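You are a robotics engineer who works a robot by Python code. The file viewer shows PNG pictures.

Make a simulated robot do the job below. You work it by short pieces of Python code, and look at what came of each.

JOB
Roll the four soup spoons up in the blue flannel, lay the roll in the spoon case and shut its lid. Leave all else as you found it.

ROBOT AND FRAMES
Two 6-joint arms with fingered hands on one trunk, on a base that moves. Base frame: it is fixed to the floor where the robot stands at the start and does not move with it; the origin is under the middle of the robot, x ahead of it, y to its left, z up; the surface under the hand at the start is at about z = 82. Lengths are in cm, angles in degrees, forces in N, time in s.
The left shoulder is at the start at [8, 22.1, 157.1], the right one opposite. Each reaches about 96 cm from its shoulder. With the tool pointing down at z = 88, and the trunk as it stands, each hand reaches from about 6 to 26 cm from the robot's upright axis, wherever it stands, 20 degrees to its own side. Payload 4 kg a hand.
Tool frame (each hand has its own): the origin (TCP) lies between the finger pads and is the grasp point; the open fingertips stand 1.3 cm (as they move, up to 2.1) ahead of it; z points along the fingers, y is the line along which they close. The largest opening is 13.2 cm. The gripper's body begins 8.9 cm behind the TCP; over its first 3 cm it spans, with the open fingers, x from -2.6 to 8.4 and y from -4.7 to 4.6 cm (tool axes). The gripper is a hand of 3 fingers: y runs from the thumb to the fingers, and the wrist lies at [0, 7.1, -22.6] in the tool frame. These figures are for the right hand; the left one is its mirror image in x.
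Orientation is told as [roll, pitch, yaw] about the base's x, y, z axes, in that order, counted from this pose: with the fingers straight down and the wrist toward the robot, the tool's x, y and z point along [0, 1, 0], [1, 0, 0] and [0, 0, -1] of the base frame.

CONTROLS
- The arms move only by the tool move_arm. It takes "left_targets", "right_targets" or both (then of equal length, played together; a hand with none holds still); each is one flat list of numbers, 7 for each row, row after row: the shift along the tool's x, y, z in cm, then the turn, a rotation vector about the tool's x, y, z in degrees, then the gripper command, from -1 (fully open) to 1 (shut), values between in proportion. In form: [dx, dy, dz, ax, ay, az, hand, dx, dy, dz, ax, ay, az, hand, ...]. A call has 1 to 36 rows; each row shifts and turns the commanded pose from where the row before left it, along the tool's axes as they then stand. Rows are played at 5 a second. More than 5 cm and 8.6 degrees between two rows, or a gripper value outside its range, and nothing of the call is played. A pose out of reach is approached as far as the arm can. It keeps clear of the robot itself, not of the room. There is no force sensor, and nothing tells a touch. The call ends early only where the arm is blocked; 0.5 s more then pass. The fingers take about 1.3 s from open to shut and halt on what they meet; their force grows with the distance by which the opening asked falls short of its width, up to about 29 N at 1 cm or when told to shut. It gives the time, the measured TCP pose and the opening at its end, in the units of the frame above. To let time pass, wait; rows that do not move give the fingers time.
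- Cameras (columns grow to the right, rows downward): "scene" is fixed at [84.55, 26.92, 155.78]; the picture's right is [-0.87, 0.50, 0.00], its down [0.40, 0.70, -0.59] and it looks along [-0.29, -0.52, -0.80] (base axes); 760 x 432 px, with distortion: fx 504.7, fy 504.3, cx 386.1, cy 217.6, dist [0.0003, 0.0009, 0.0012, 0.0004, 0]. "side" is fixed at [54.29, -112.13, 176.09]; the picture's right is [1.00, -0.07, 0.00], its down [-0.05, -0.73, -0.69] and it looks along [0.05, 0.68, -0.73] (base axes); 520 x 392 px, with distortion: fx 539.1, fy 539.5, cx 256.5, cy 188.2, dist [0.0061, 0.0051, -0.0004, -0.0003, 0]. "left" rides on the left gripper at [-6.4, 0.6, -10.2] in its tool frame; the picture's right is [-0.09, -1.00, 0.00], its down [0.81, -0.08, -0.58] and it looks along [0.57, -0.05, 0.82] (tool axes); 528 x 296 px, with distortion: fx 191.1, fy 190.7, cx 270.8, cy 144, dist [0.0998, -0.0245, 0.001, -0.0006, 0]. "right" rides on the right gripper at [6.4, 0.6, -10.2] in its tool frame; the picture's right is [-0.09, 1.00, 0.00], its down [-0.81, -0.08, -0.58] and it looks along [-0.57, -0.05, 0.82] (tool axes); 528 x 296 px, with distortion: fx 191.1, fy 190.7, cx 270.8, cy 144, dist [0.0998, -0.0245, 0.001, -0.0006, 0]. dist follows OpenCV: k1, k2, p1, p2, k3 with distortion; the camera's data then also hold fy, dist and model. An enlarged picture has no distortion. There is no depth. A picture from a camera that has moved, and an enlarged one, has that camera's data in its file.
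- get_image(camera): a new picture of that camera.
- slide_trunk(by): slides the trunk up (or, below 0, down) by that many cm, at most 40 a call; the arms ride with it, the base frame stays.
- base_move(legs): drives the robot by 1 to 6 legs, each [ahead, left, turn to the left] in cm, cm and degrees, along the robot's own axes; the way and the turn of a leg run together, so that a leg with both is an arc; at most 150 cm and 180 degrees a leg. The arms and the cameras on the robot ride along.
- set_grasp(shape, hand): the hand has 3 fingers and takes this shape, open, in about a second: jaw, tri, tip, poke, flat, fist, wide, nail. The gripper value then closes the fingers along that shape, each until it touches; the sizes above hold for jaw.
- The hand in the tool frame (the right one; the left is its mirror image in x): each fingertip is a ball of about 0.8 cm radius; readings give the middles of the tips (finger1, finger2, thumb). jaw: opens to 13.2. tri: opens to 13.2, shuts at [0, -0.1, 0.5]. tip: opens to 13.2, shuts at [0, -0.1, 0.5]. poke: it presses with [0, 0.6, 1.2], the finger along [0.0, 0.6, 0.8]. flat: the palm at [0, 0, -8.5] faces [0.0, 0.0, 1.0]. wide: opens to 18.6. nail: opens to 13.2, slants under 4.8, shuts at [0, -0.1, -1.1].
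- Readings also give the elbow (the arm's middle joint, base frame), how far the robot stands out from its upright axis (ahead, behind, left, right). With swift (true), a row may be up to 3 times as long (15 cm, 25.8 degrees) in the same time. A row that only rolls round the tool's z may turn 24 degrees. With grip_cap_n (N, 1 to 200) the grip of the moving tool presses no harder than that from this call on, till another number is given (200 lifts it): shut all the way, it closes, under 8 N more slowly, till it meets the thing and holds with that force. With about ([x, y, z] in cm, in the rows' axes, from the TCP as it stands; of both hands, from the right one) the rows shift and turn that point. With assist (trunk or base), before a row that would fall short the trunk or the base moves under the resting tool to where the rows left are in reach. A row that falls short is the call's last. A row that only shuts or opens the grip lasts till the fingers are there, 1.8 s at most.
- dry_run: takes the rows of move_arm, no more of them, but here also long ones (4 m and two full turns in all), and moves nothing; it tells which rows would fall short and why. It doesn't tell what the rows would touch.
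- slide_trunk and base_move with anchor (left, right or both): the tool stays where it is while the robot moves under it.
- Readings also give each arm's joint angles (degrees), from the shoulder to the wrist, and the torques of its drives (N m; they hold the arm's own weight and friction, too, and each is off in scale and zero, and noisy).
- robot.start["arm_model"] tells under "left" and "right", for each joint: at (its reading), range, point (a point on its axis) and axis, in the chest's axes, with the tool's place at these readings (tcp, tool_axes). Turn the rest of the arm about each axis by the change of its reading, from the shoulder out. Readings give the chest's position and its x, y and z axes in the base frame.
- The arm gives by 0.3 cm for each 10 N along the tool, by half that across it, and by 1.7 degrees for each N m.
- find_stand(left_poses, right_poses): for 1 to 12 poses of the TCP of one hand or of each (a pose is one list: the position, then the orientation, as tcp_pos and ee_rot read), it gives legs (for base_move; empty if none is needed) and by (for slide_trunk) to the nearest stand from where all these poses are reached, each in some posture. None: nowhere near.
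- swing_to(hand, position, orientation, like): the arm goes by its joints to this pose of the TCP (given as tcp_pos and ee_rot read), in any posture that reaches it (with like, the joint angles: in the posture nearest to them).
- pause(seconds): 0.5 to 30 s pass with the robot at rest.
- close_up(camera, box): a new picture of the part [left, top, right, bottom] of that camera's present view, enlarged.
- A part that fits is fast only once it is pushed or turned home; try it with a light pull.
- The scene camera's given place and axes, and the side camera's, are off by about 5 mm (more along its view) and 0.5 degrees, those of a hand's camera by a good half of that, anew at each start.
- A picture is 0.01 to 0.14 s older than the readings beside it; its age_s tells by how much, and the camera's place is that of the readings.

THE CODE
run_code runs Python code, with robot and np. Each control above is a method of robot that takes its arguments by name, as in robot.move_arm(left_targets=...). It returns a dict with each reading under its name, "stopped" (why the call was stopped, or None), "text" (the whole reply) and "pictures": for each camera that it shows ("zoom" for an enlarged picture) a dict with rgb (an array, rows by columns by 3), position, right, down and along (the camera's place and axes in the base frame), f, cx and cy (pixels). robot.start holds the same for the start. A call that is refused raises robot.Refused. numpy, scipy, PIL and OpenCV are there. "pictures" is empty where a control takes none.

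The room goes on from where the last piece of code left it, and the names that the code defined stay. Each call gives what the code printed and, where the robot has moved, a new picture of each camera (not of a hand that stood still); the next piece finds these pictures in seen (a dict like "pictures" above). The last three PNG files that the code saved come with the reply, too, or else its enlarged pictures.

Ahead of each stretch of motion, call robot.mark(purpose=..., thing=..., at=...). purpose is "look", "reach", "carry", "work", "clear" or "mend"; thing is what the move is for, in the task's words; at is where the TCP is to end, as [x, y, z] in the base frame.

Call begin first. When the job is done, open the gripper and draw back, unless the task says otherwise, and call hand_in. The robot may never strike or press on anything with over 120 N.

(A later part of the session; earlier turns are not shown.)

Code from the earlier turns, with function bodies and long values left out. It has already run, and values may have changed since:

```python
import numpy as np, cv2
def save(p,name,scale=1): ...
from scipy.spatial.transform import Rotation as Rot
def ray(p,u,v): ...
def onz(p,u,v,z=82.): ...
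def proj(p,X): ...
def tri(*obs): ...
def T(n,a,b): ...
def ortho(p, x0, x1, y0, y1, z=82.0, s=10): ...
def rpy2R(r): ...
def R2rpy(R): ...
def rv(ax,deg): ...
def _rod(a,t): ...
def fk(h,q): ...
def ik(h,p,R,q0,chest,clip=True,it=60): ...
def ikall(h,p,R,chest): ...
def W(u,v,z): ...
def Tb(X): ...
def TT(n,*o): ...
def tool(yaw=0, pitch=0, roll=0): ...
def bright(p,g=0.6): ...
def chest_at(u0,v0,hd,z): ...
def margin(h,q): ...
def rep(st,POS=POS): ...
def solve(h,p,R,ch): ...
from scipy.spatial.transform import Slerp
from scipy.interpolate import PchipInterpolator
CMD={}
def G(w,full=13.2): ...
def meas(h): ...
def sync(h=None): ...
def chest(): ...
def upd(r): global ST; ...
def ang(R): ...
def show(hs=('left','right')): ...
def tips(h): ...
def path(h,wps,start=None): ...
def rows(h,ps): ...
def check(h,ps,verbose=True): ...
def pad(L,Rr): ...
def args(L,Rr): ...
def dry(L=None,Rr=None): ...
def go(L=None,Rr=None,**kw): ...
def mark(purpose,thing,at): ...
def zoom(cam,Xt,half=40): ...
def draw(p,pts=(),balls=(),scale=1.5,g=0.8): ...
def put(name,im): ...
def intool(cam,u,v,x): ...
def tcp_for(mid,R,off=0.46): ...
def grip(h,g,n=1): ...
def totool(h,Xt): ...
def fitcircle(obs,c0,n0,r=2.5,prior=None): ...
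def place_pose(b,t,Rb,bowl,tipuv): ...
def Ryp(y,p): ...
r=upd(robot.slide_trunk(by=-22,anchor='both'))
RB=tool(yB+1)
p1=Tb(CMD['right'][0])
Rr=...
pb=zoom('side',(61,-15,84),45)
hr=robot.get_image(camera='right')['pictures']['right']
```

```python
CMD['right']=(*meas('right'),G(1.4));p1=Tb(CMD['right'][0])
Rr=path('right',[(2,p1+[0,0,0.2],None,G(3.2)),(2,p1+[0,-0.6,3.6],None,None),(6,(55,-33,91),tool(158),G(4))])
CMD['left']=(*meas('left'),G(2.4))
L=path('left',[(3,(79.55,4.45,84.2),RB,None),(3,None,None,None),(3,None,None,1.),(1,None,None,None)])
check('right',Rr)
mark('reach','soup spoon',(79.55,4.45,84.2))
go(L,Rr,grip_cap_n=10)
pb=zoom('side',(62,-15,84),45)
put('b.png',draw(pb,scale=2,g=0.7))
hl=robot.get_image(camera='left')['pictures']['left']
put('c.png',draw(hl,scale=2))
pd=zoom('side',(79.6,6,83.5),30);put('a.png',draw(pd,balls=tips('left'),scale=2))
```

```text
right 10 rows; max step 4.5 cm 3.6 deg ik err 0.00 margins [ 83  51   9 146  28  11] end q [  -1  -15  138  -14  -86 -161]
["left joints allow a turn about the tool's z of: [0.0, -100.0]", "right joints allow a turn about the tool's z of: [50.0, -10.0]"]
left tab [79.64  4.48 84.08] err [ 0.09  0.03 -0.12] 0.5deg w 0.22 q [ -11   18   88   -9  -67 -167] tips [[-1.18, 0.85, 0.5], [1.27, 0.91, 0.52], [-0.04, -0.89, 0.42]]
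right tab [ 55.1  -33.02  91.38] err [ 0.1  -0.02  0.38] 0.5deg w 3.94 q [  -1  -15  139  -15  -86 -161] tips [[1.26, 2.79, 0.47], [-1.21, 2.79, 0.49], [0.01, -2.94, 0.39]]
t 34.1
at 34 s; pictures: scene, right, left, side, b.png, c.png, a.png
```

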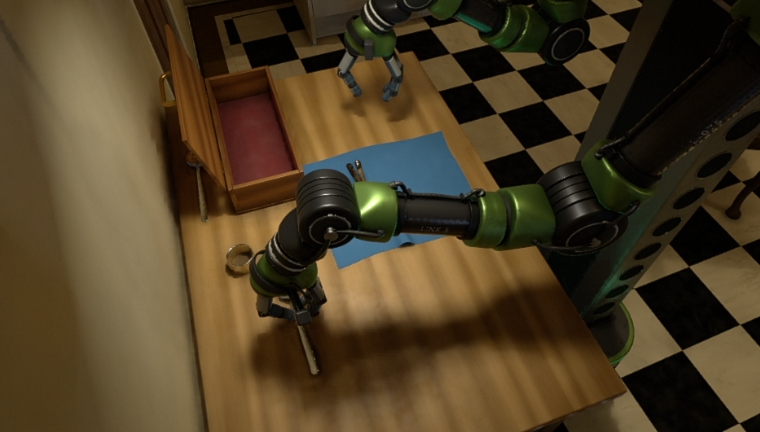

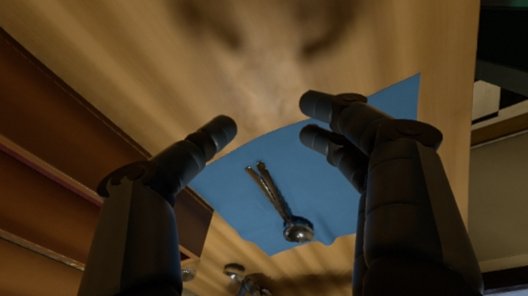

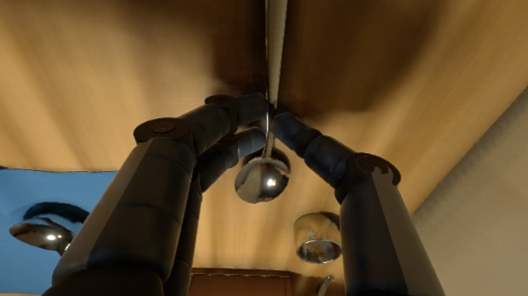

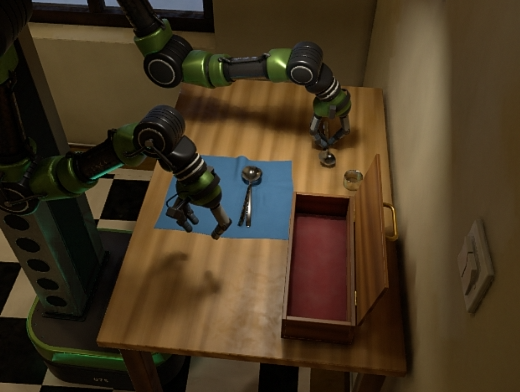

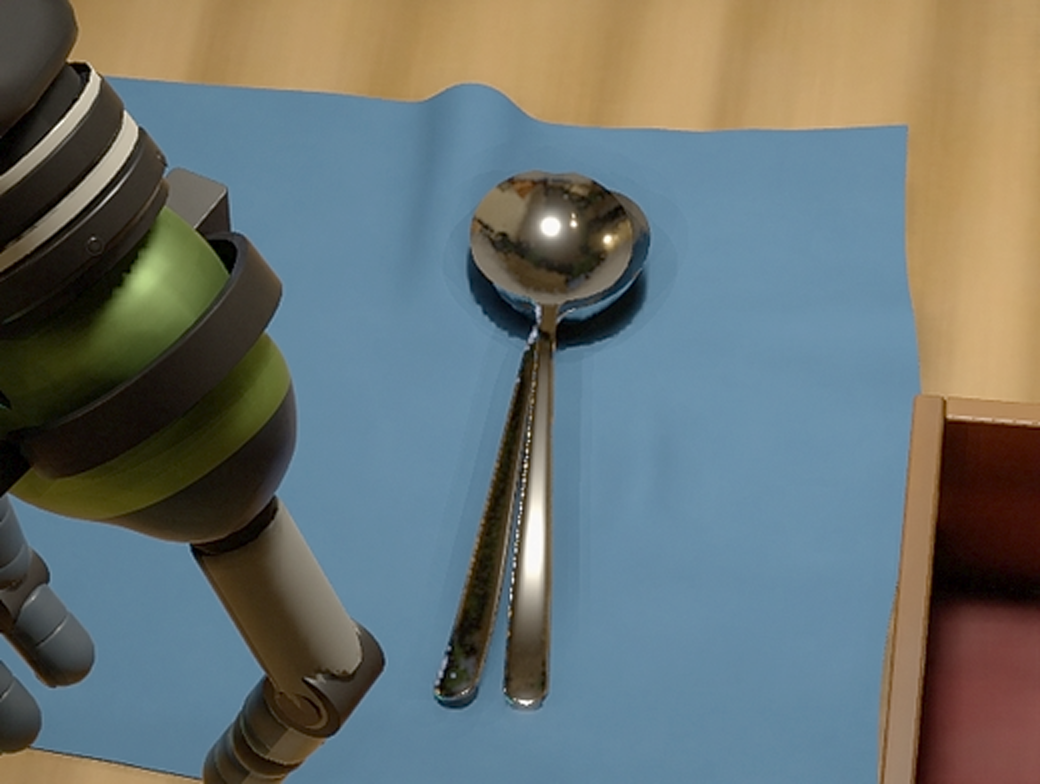

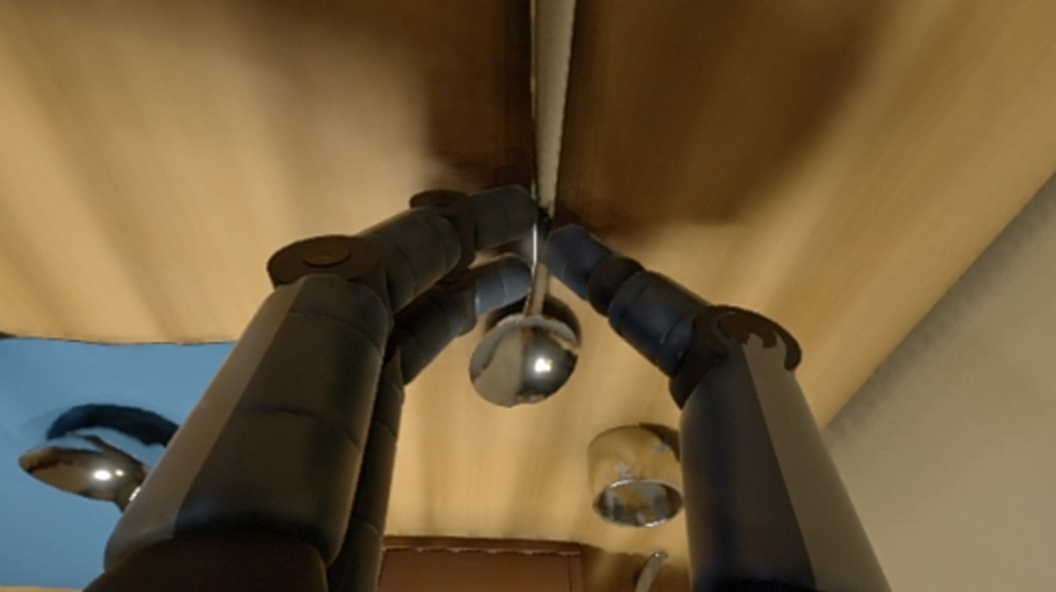

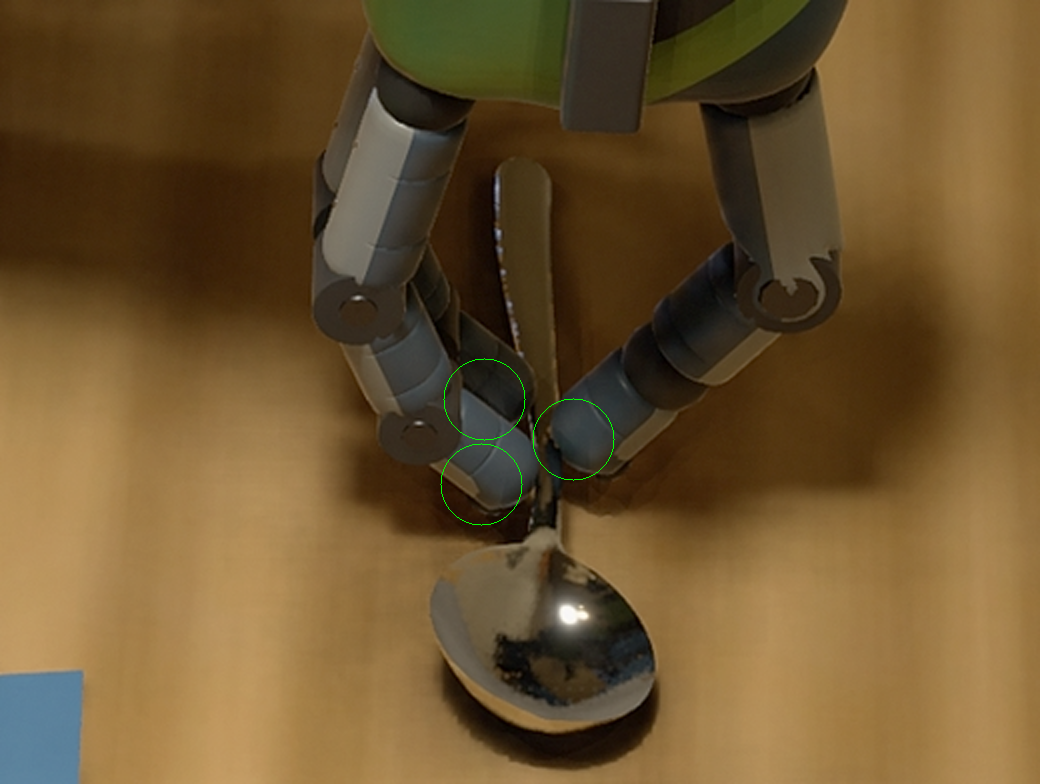

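```python
hr=seen['right'];sc_=seen['scene']
pa=zoom('scene',(62,-22,83),25)
TT('C neck',(pb,548/2,303/2),(hr,291,220));TT('C bowl',(pb,552/2,236/2),(hl,83/2,468/2))
print('tips',Tb(onz(pb,455/2,700/2,82.7)),Tb(onz(pb,526/2,705/2,82.7)),Tb(onz(sc_,358,160.5,82.7)),Tb(onz(sc_,349,163,82.7)),'bowl',Tb(onz(pb,552/2,236/2,84.2)))
bB=totool('left',Tb(onz(pd,543/2,630/2,83.5)));tipB=totool('left',Tb(onz(pd,522/2,157/2,82.3)));print(bB,tipB)
pB,RpB,a=place_pose(bB,tipB,tool(180,0,6),(61.6,-21.4,84.6),(62.3,-5.7));print(pB,a,pB+Tb(RpB@tipB))
CMD['left']=(*meas('left'),1.);p0=Tb(CMD['left'][0])
L=path('left',[(2,p0+[-0.3,-0.2,3.2],None,None),(4,(70,-6,89.5),tool(181,0,3),None),(4,pB+[0,0,2.0],RpB,None)])
dry(L)
```

```text
C neck base [ 59.27 -21.59  81.85] table [ 62.23 -10.32  81.85] [0.59, 0.59]
C bowl base [ 59.07 -19.62  83.66] table [61.67 -8.42 83.66] [0.34, 0.34]
tips [ 61.43 -24.74  82.7 ] [ 63.26 -24.7   82.7 ] [ 61.09 -23.91  82.7 ] [ 62.95 -23.85  82.7 ] bowl [62.02 -9.27 84.2 ]
[ 5.31 -0.28  0.55] [-10.27  -0.1    1.83]
[ 61.62 -16.17  85.71] -3.198726487258085 [62.3  -5.79 84.95]
left 10 rows; max step 4.5 cm 1.3 deg ik err 0.00 margins [ 61  78  41 134  28   5] end q [ -46   12  103  -30  -87 -145]
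every row is in reach
left fingertips at the last pose, as now bent (base frame): [[57.0, -25.8, 87.5], [56.5, -28.1, 87.2], [58.5, -27.4, 87.5]]
at 34 s; pictures: scene, side, 085_zoom.png
```

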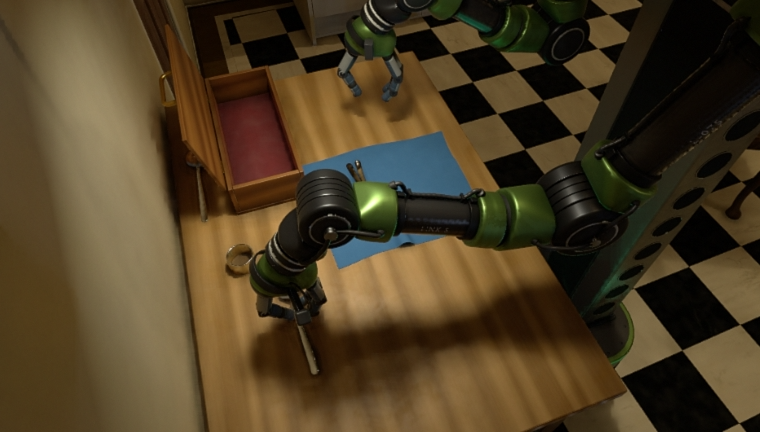

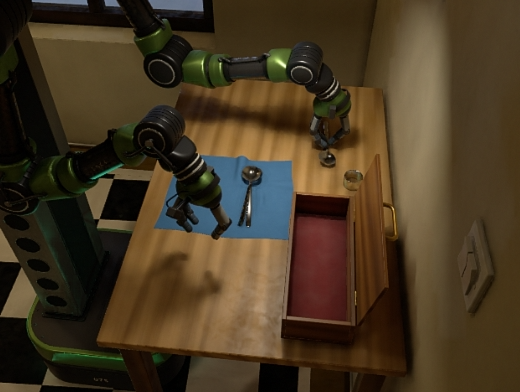

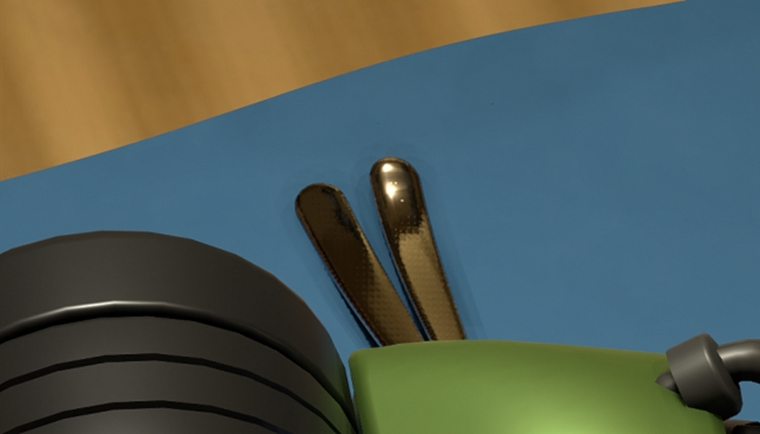

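```python
pB,RpB,a=place_pose(bB,tipB,tool(180,0,6),(62.05,-21.5,84.55),(62.6,-5.8))
L=path('left',[(2,p0+[-0.3,-0.2,3.2],None,None),(4,(70,-6,89.5),tool(181,0,3),None),(4,pB+[0,0,1.8],RpB,None),(1,pB+[0,0,1.0],RpB,None)])
mark('carry','soup spoon',pB);go(L)
pb=zoom('side',(62,-15,84),45)
put('b.png',draw(pb,scale=2,g=0.7,balls=tips('left')))
hl=robot.get_image(camera='left')['pictures']['left'];hr=robot.get_image(camera='right')['pictures']['right']
put('c.png',np.vstack([draw(hl,scale=2,g=0.6),draw(hr,scale=2,g=0.6)]))
pa=zoom('scene',(62,-15,84),50);put('a.png',draw(pa,balls=tips('left')))
```

```text
["left joints allow a turn about the tool's z of: [20.0, -50.0]"]
left tab [ 61.98 -16.35  86.78] err [-0.03 -0.08  0.12] 0.3deg w 0.01 q [ -46   11  102  -30  -86 -144] tips [[-1.28, 0.4, 0.37], [1.21, 0.35, 0.45], [0.04, -0.27, 0.23]]
t 37.3
at 37 s; pictures: scene, left, side, b.png, c.png, a.png
```

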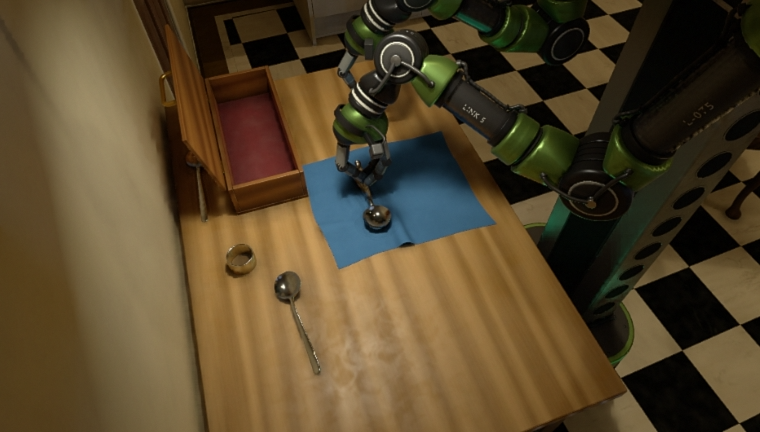

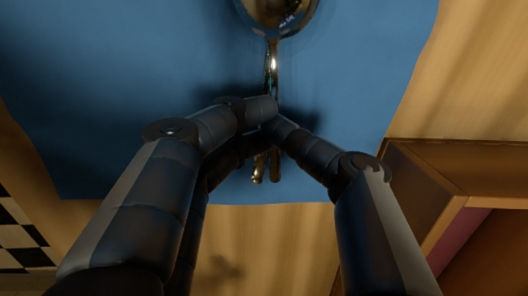

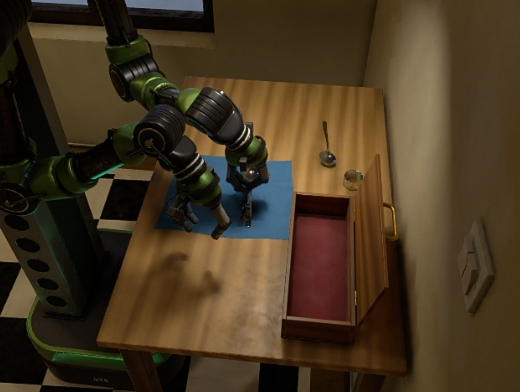

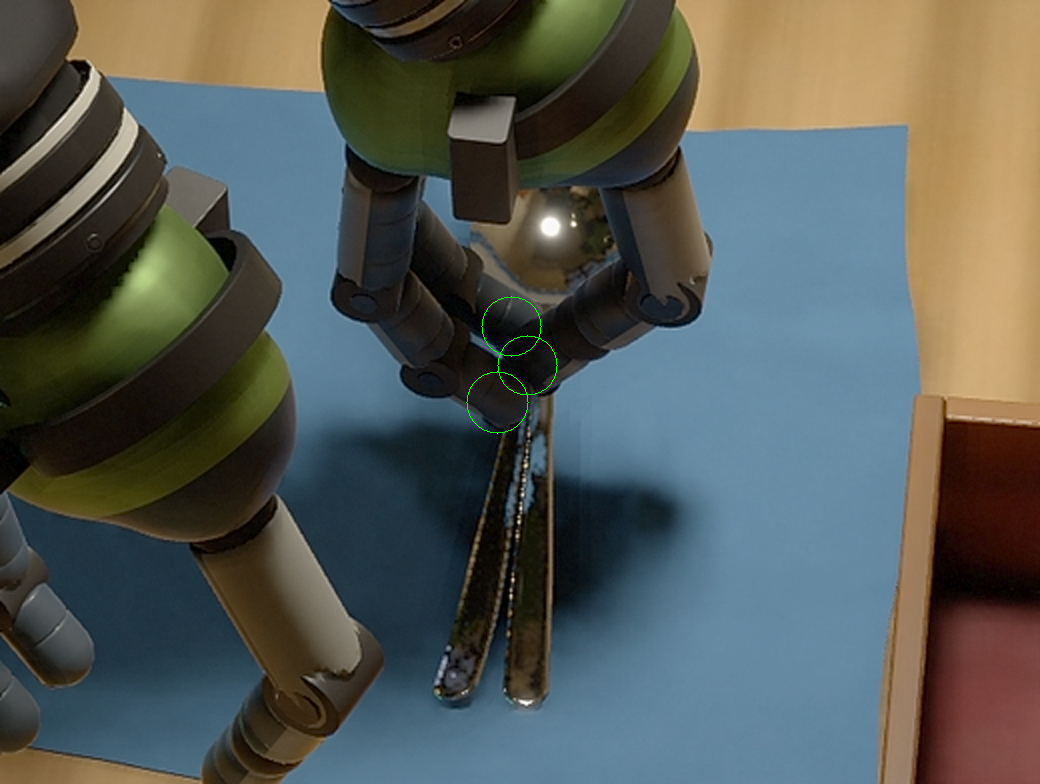

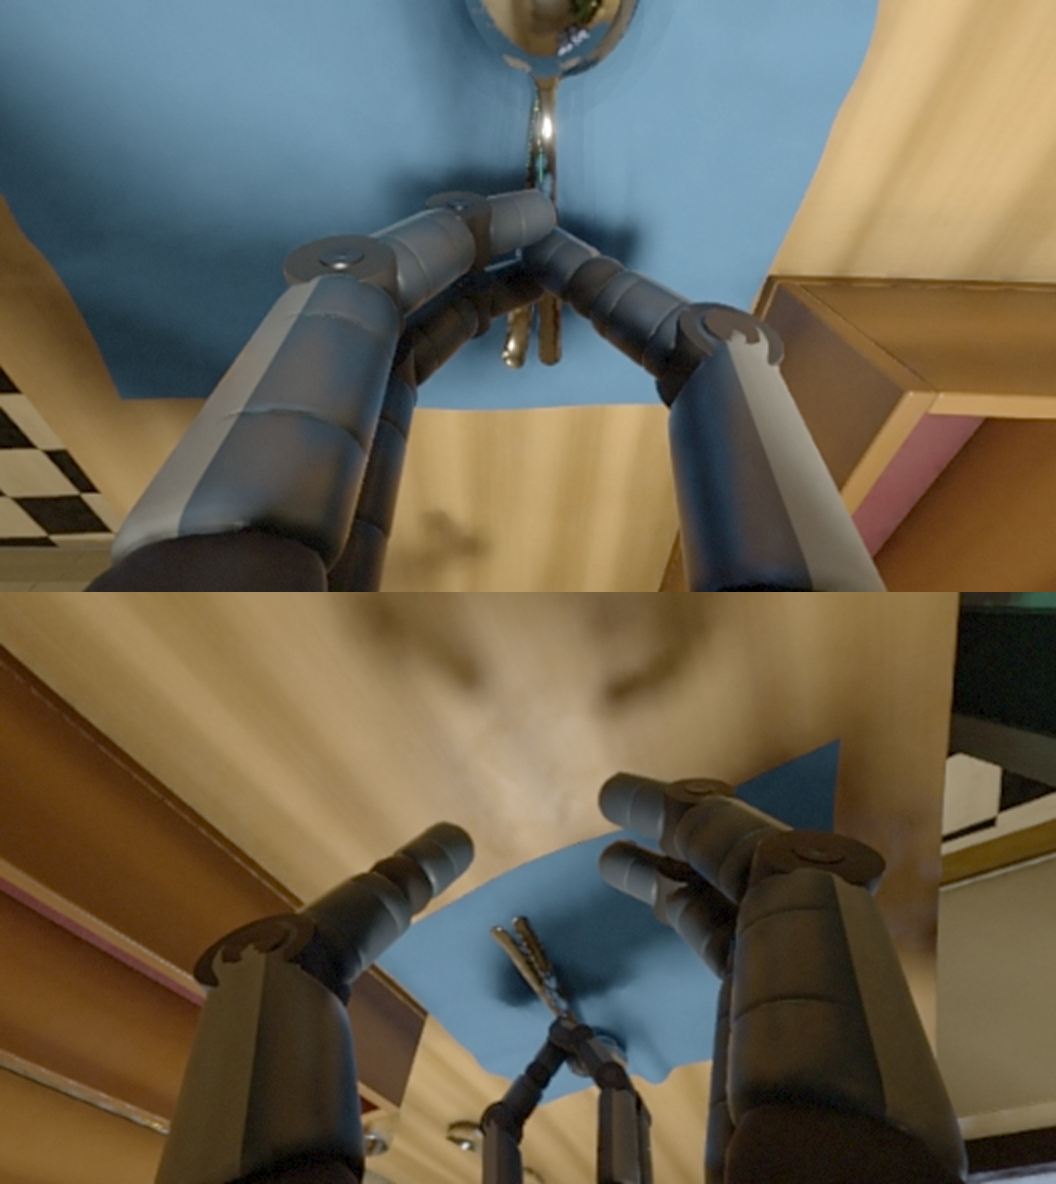

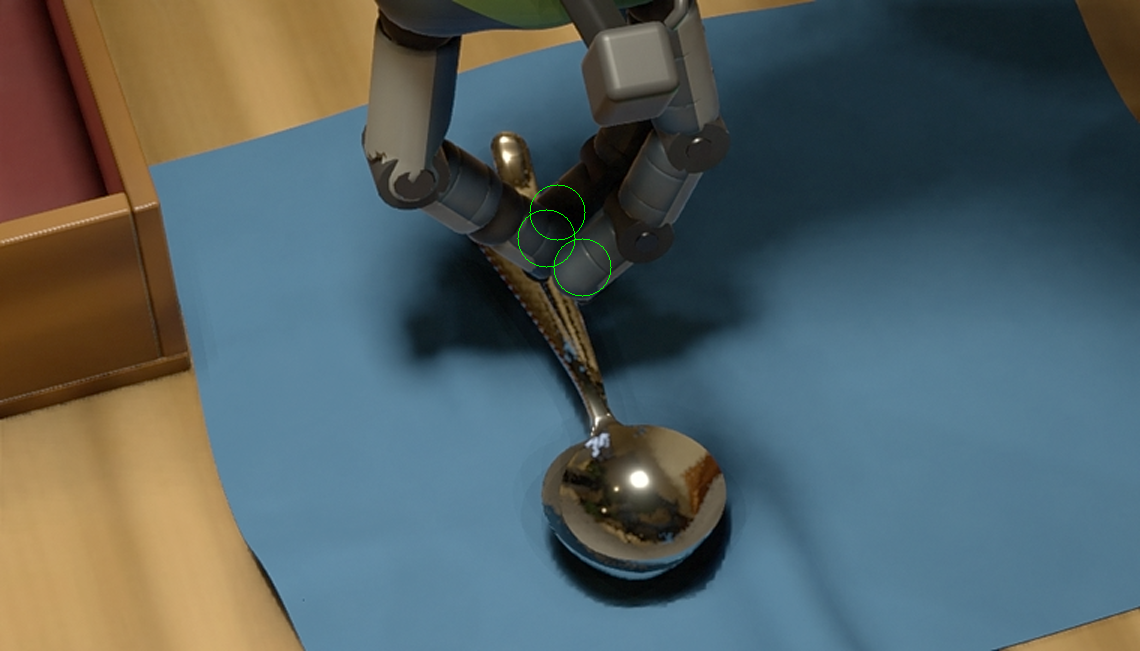

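```python
CMD['left']=(*meas('left'),1.);p0=Tb(CMD['left'][0])
L=path('left',[(2,p0+[2.5,3,2],None,G(2)),(6,(79.6,5.0,89),tool(184),G(8))])
check('left',L)
mark('mend','soup spoon',(79.6,5.0,83.5));go(L)
r=upd(robot.set_grasp(shape='nail',hand='left'));print(r['text']);CMD['left']=(*meas('left'),-1.)
pa=zoom('scene',(79.6,6,85),65);pb=zoom('side',(79.6,6,86),45)
put('a.png',draw(pa,balls=tips('left')));put('b.png',draw(pb,balls=tips('left'),scale=2))
```

```text
left 8 rows; max step 5.2 cm 1.5 deg ik err 0.00 margins [ 64  78  43 135  29   6] end q [ -10   20   93  -10  -75 -166]
Traceback (most recent call last):
  File "code35", line 5, in <module>
    mark('mend','soup spoon',(79.6,5.0,83.5));go(L)
                                              ~~^^^
  File "code9", line 60, in go
    r=upd(robot.move_arm(**args(L,Rr),**kw))
          ~~~~~~~~~~~~~~^^^^^^^^^^^^^^^^^^^
Refused: row 8 steps farther than a row can; nothing moved
at 37 s; pictures: scene, side
```

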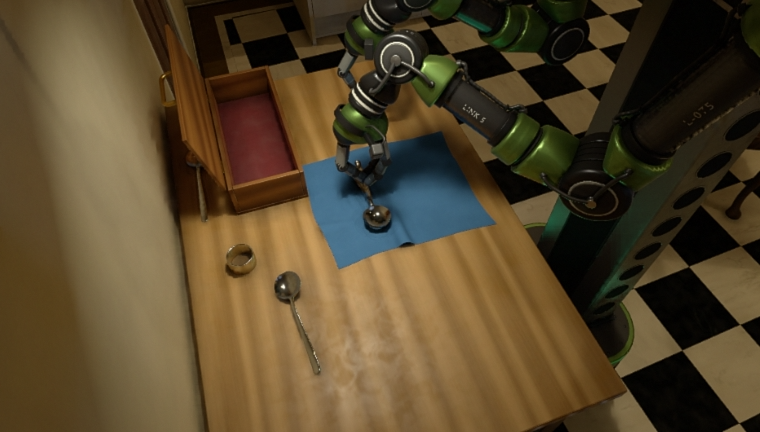

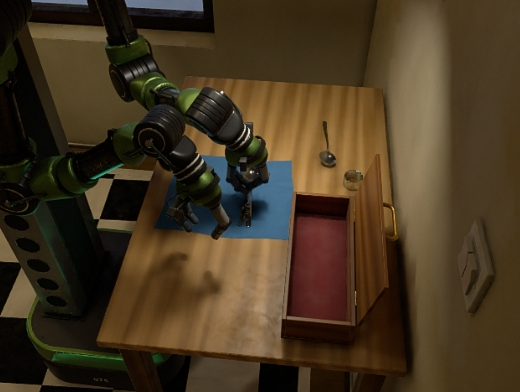

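```python
from scipy.interpolate import CubicHermiteSpline
def path(h,wps,start=None):
    p0,Rr,g0=start or CMD[h]
    ts=[0];P=[Tb(p0)];Rs=[Rr];gs=[g0]
    for n,p,R,g in wps:
        ts.append(ts[-1]+n);P.append(P[-1] if p is None else np.array(p,float));Rs.append(Rs[-1] if R is None else R);gs.append(gs[-1] if g is None else g)
    ts=np.array(ts,float);t=np.arange(1,ts[-1]+1);P=np.array(P)
    D=PchipInterpolator(ts,P).derivative()(ts) if len(ts)>2 else np.zeros_like(P)
    D[0]=0.5*(P[1]-P[0])/(ts[1]-ts[0]);D[-1]=0.3*(P[-1]-P[-2])/(ts[-1]-ts[-2])
    Pi=CubicHermiteSpline(ts,P,D)(t)
    Ri=Slerp(ts,Rot.from_matrix(np.array(Rs)))(t).as_matrix();gi=np.interp(t,ts,gs)
    return [(W(*a),b,float(c)) for a,b,c in zip(Pi,Ri,gi)]
pa=zoom('scene',(79.6,5,83),62);pb=zoom('side',(79.6,5,83),30)
put('a.png',draw(pa));put('b.png',draw(pb,scale=2))
```

```text
at 37 s; pictures: a.png, b.png
```

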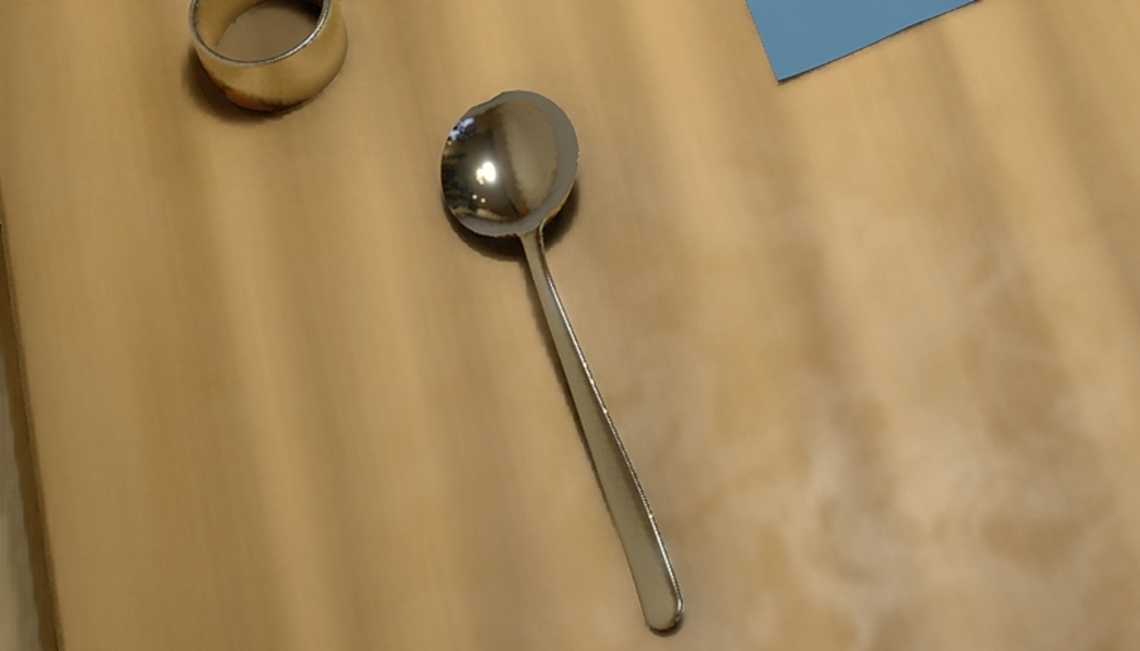

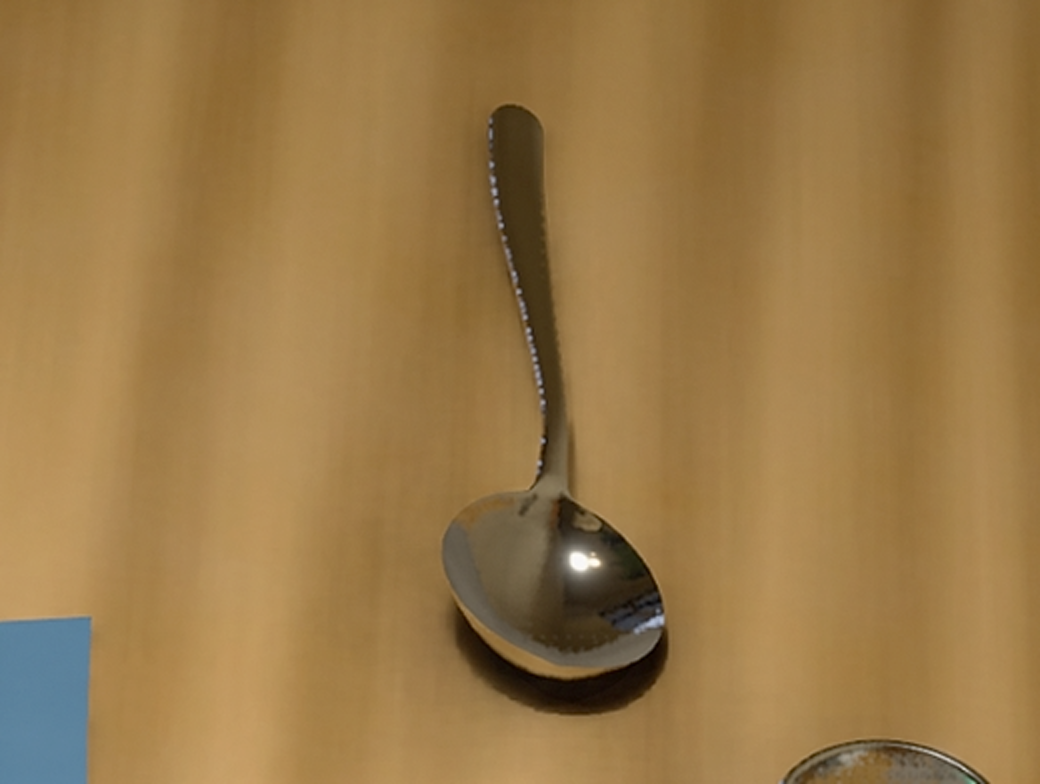

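```python
Bn=TT('neck',(pa,530/1.5,236/1.5),(pb,550/2,490/2));Bt=TT('tip',(pa,664/1.5,631/1.5),(pb,513/2,104/2));Bc=TT('bowl',(pa,510/1.5,164/1.5),(pb,553/2,578/2))
dB=(Bt-Bn)[:2];dB/=np.linalg.norm(dB);gB=np.r_[Bn[:2]+3.6*dB,83.3];yB=np.degrees(np.arctan2(dB[1],dB[0]))+90;print(gB,yB)
L=path('left',[(2,p0+[2.8,3.3,2],None,G(2)),(7,(gB[0],gB[1],88.5),tool(yB),G(8))])
check('left',L)
mark('mend','soup spoon',gB);go(L)
r=upd(robot.set_grasp(shape='nail',hand='left'));print(r['text']);CMD['left']=(*meas('left'),-1.)
pa=zoom('scene',(79.6,6,85),65);pb=zoom('side',(79.6,6,86),45)
put('a.png',draw(pa,balls=tips('left')));put('b.png',draw(pb,balls=tips('left'),scale=2))
```

```text
neck base [ 79.07 -12.98  83.37] table [80.11  1.79 83.37] [0.05, 0.05]
tip base [80.54 -0.21 82.43] table [79.21 14.61 82.43] [0.18, 0.18]
bowl base [ 78.67 -15.54  83.46] table [80.19 -0.8  83.46] [0.01, 0.01]
[79.86  5.38 83.3 ] 184.02935822892812
left 9 rows; max step 4.2 cm 1.2 deg ik err 0.00 margins [ 64  78  43 135  29   5] end q [ -10   20   92   -9  -74 -167]
["left joints allow a turn about the tool's z of: [0.0, -90.0]"]
left tab [80.2   5.49 88.52] err [0.34 0.11 0.02] 0.5deg w 8.01 q [  -9   20   93   -9  -74 -167] tips [[-1.2, 4.71, 0.62], [1.21, 4.79, 0.52], [0.03, -4.79, 0.48]]
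t 39.8
t: 40.7
left_tcp_pos: [79.84, -9.36, 88.53]
left_ee_rot: [0.1, -0.1, 173.1]
left_width: 13.03
left_shape: nail
left_fingertips: [[-1.22, 7.29, 0.49], [1.23, 7.28, 0.46], [0.05, -7.39, 0.44]]
left_joint angles: [-9.3, 20.3, 0.0, 92.7, -8.8, -74.0, -167.4]
left_joint torques: [0.53, 15.01, 0.86, 8.05, -0.1, 0.5, -0.01]
left_elbow: [41.46, 2.98, 101.52]
right_tcp_pos: [48.08, -42.55, 91.43]
right_ee_rot: [0.4, 0.2, 147.8]
right_width: 3.94
right_shape: jaw
right_fingertips: [[1.26, 2.79, 0.47], [-1.21, 2.79, 0.49], [0.01, -2.94, 0.39]]
right_joint angles: [-1.6, -15.0, 0.0, 139.1, -14.9, -86.5, -161.4]
right_joint torques: [0.5, 4.75, 1.14, 7.38, -0.01, 0.61, -0.04]
right_elbow: [12.14, -33.83, 98.05]
trunk travel left (down, up): [-60.4, 23.6]
robot x, y, heading: [14.02, -11.68, -10.9]
stands out: [72.7, 29.0, 30.3, 32.5]
chest position: [14.39, -11.66, 135.07]
chest axes: [[0.9824, -0.1867, -0.0019], [0.1867, 0.9824, 0.0002], [0.0019, -0.0006, 1.0]]
at 41 s; pictures: scene, left, side, a.png, b.png
```

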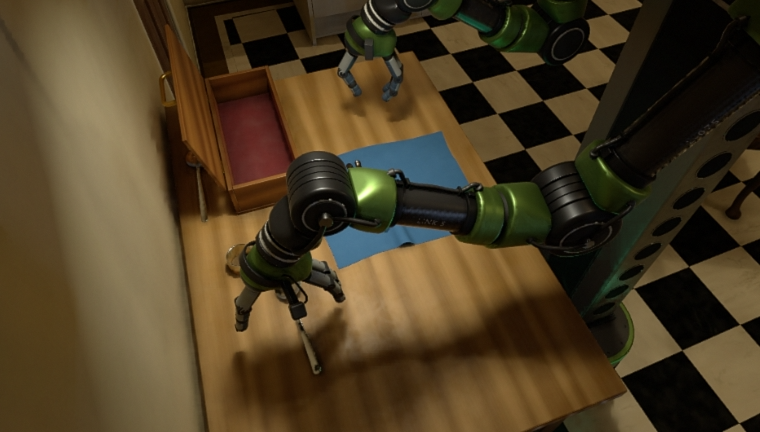

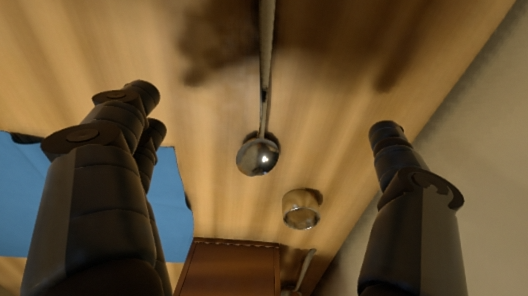

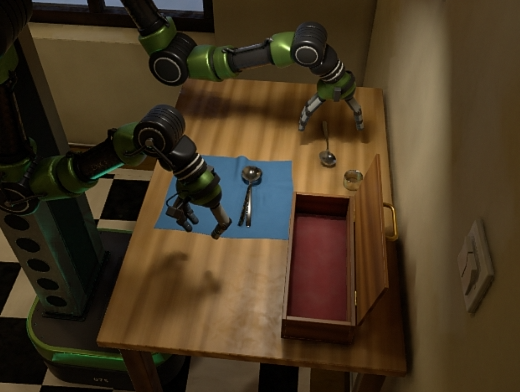

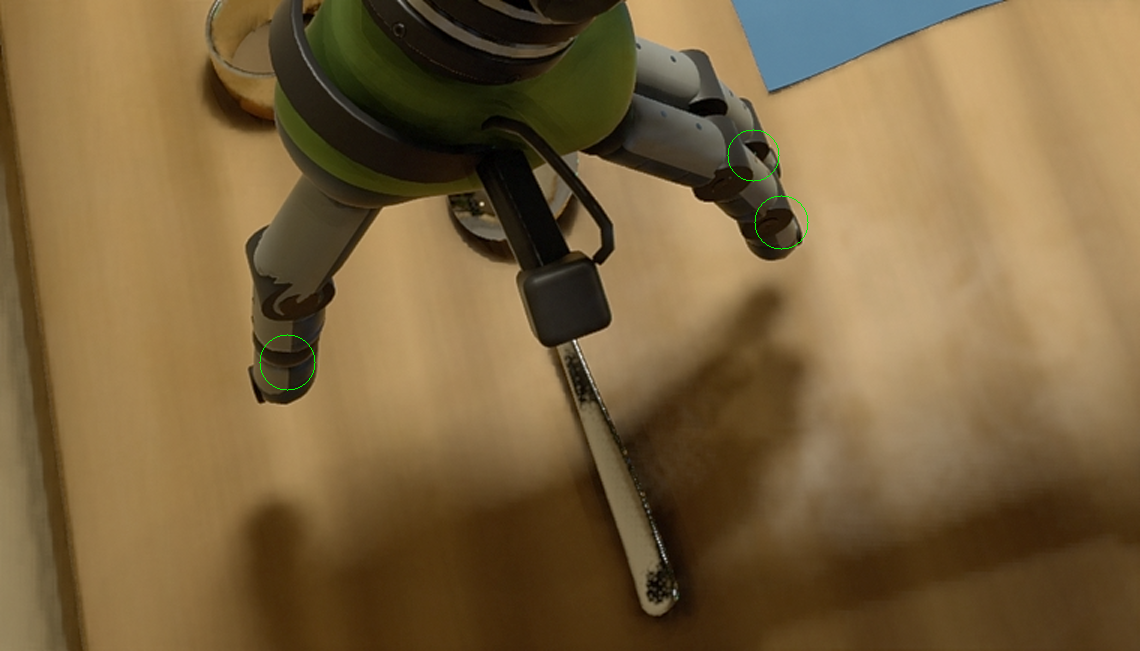

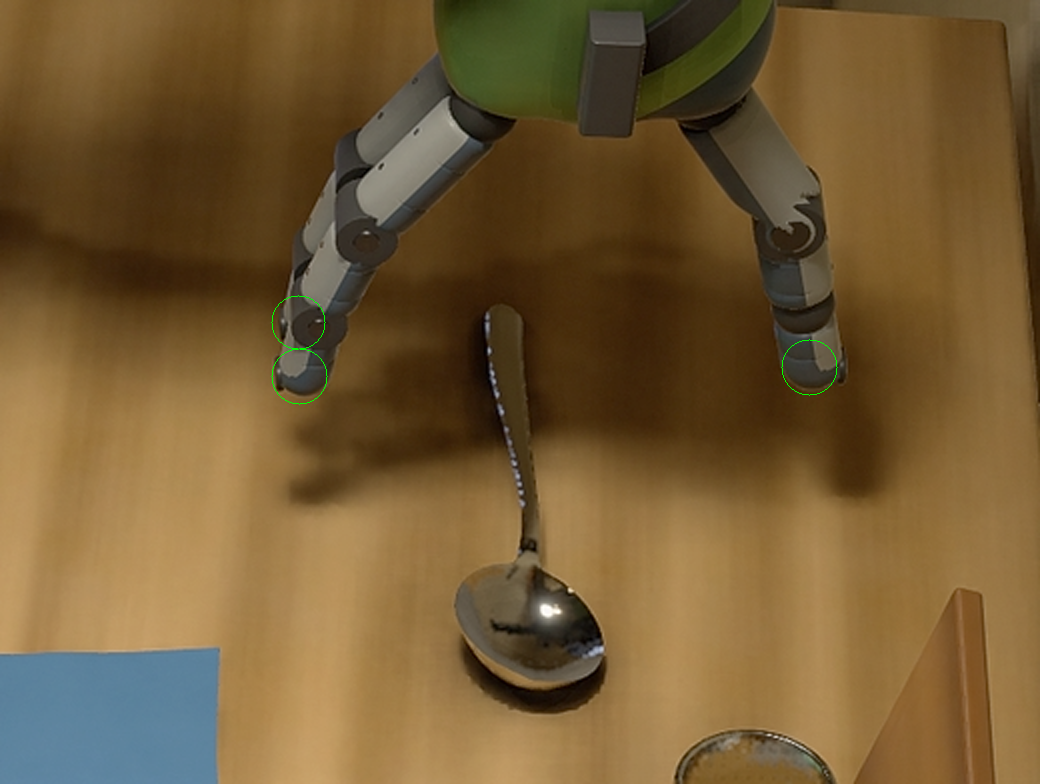

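```python
RB=tool(yB)
L=path('left',[(6,(gB[0],gB[1],85.6),RB,G(2.2))])
go(L);print(tips('left'))
pa=zoom('scene',(79.8,5.4,85),45);pb=zoom('side',(79.8,5.4,86),32)
put('a.png',draw(pa,balls=tips('left')));put('b.png',draw(pb,balls=tips('left'),scale=2))
```

```text
["left joints allow a turn about the tool's z of: [0.0, -100.0]"]
left tab [79.75  5.48 85.49] err [-0.11  0.1  -0.11] 0.3deg w 2.71 q [ -10   19   90  -10  -70 -166] tips [[-1.15, 2.25, -1.15], [1.19, 2.17, -1.12], [0.03, -2.26, -1.19]]
t 42.6
[[77.43  6.47 86.65]
 [77.68  4.14 86.62]
 [82.01  5.62 86.67]]
at 43 s; pictures: scene, left, side, a.png, b.png
```

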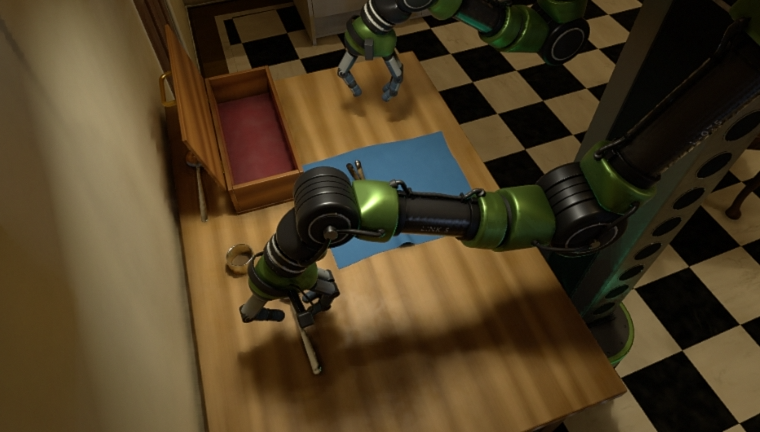

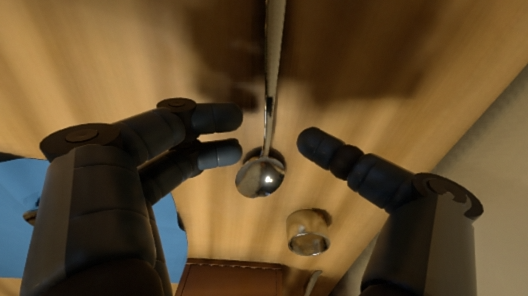

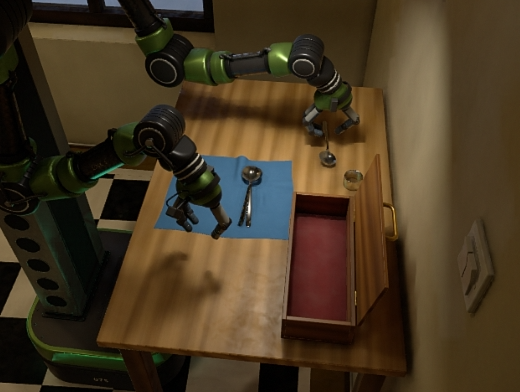

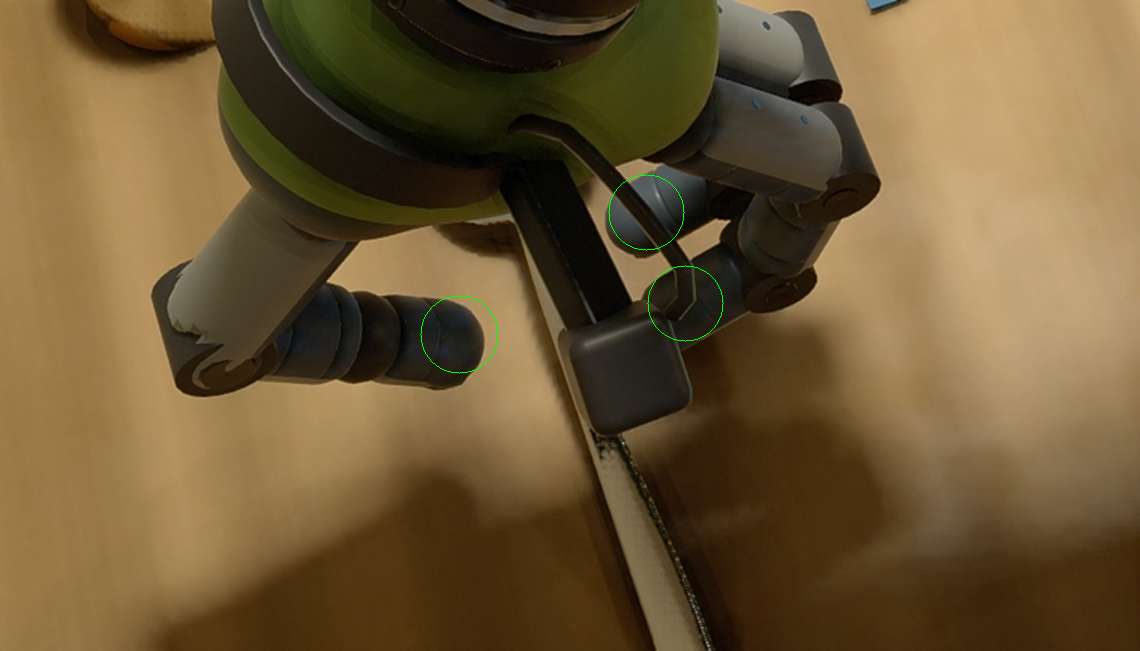

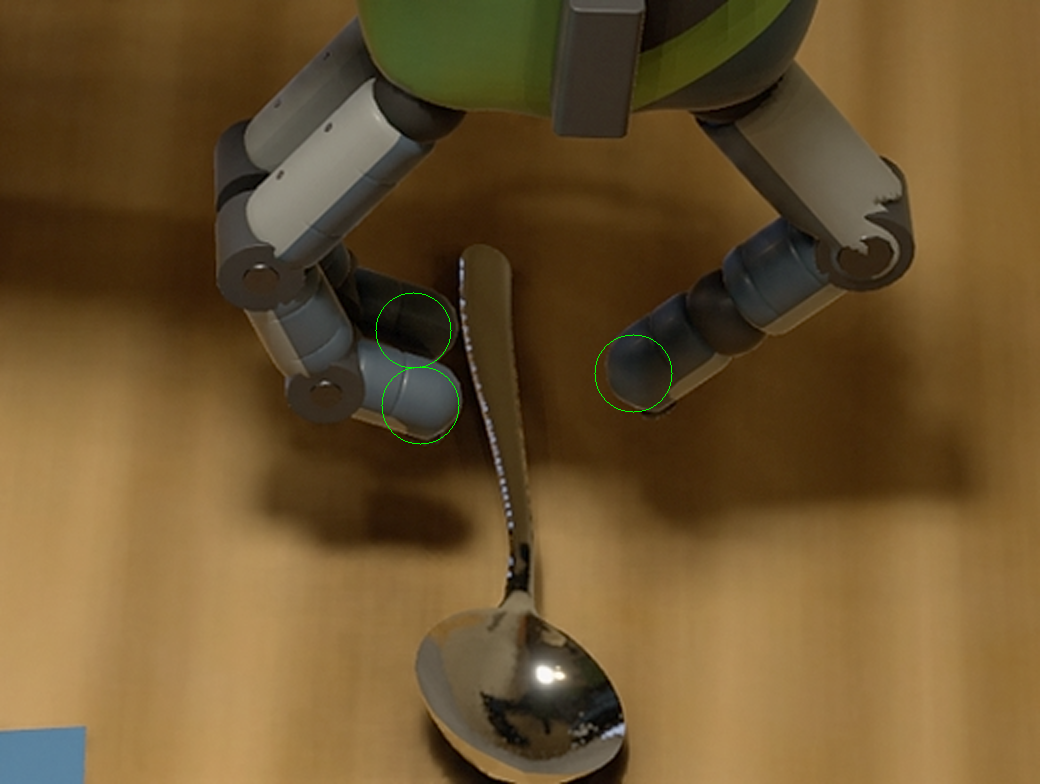

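```python
RB=rv([0,0,1],yB-180)@tool(180,0,-6)
tB=tcp_for([gB[0]+0.05,gB[1],83.52],RB,-1.15)
L=path('left',[(5,tB,RB,G(1.7))]);check('left',L)
mark('reach','soup spoon',tB);go(L);print(tips('left'))
go(grip('left',1),grip_cap_n=5);print(tips('left'))
pa=zoom('scene',(79.8,5.4,84),45);pb=zoom('side',(79.8,5.4,84),30)
put('a.png',draw(pa,balls=tips('left')));put('b.png',draw(pb,balls=tips('left'),scale=2))
put('c.png',draw(robot.close_up(camera='left',box=[180,70,360,220])['pictures']['zoom'],scale=2,g=0.6))
```

```text
left 5 rows; max step 0.8 cm 1.2 deg ik err 0.01 margins [ 98  84  58 156  46   6] end q [  -7   18   86   -3  -63 -166]
["left joints allow a turn about the tool's z of: [0.0, -110.0]"]
left tab [79.74  5.38 82.38] err [-0.18  0.12  0.  ] 0.5deg w 1.72 q [  -7   17   87   -3  -64 -166] tips [[-1.2, 1.55, -1.1], [1.15, 1.74, -1.1], [0.04, -1.69, -1.24]]
t 44.7
[[78.1   6.57 83.36]
 [78.09  4.22 83.6 ]
 [81.43  5.59 83.61]]
["left joints allow a turn about the tool's z of: [0.0, -110.0]"]
left tab [79.48  5.42 82.26] err [-0.44  0.16 -0.12] 0.5deg w 0.25 q [  -7   17   87   -4  -64 -166] tips [[-1.21, 1.01, -1.05], [1.26, 0.77, -0.99], [0.01, -1.06, -1.17]]
t 45.9
[[78.38  6.65 83.19]
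 [78.8   4.21 83.37]
 [80.53  5.61 83.42]]
at 46 s; pictures: scene, left, side, a.png, b.png, c.png
```

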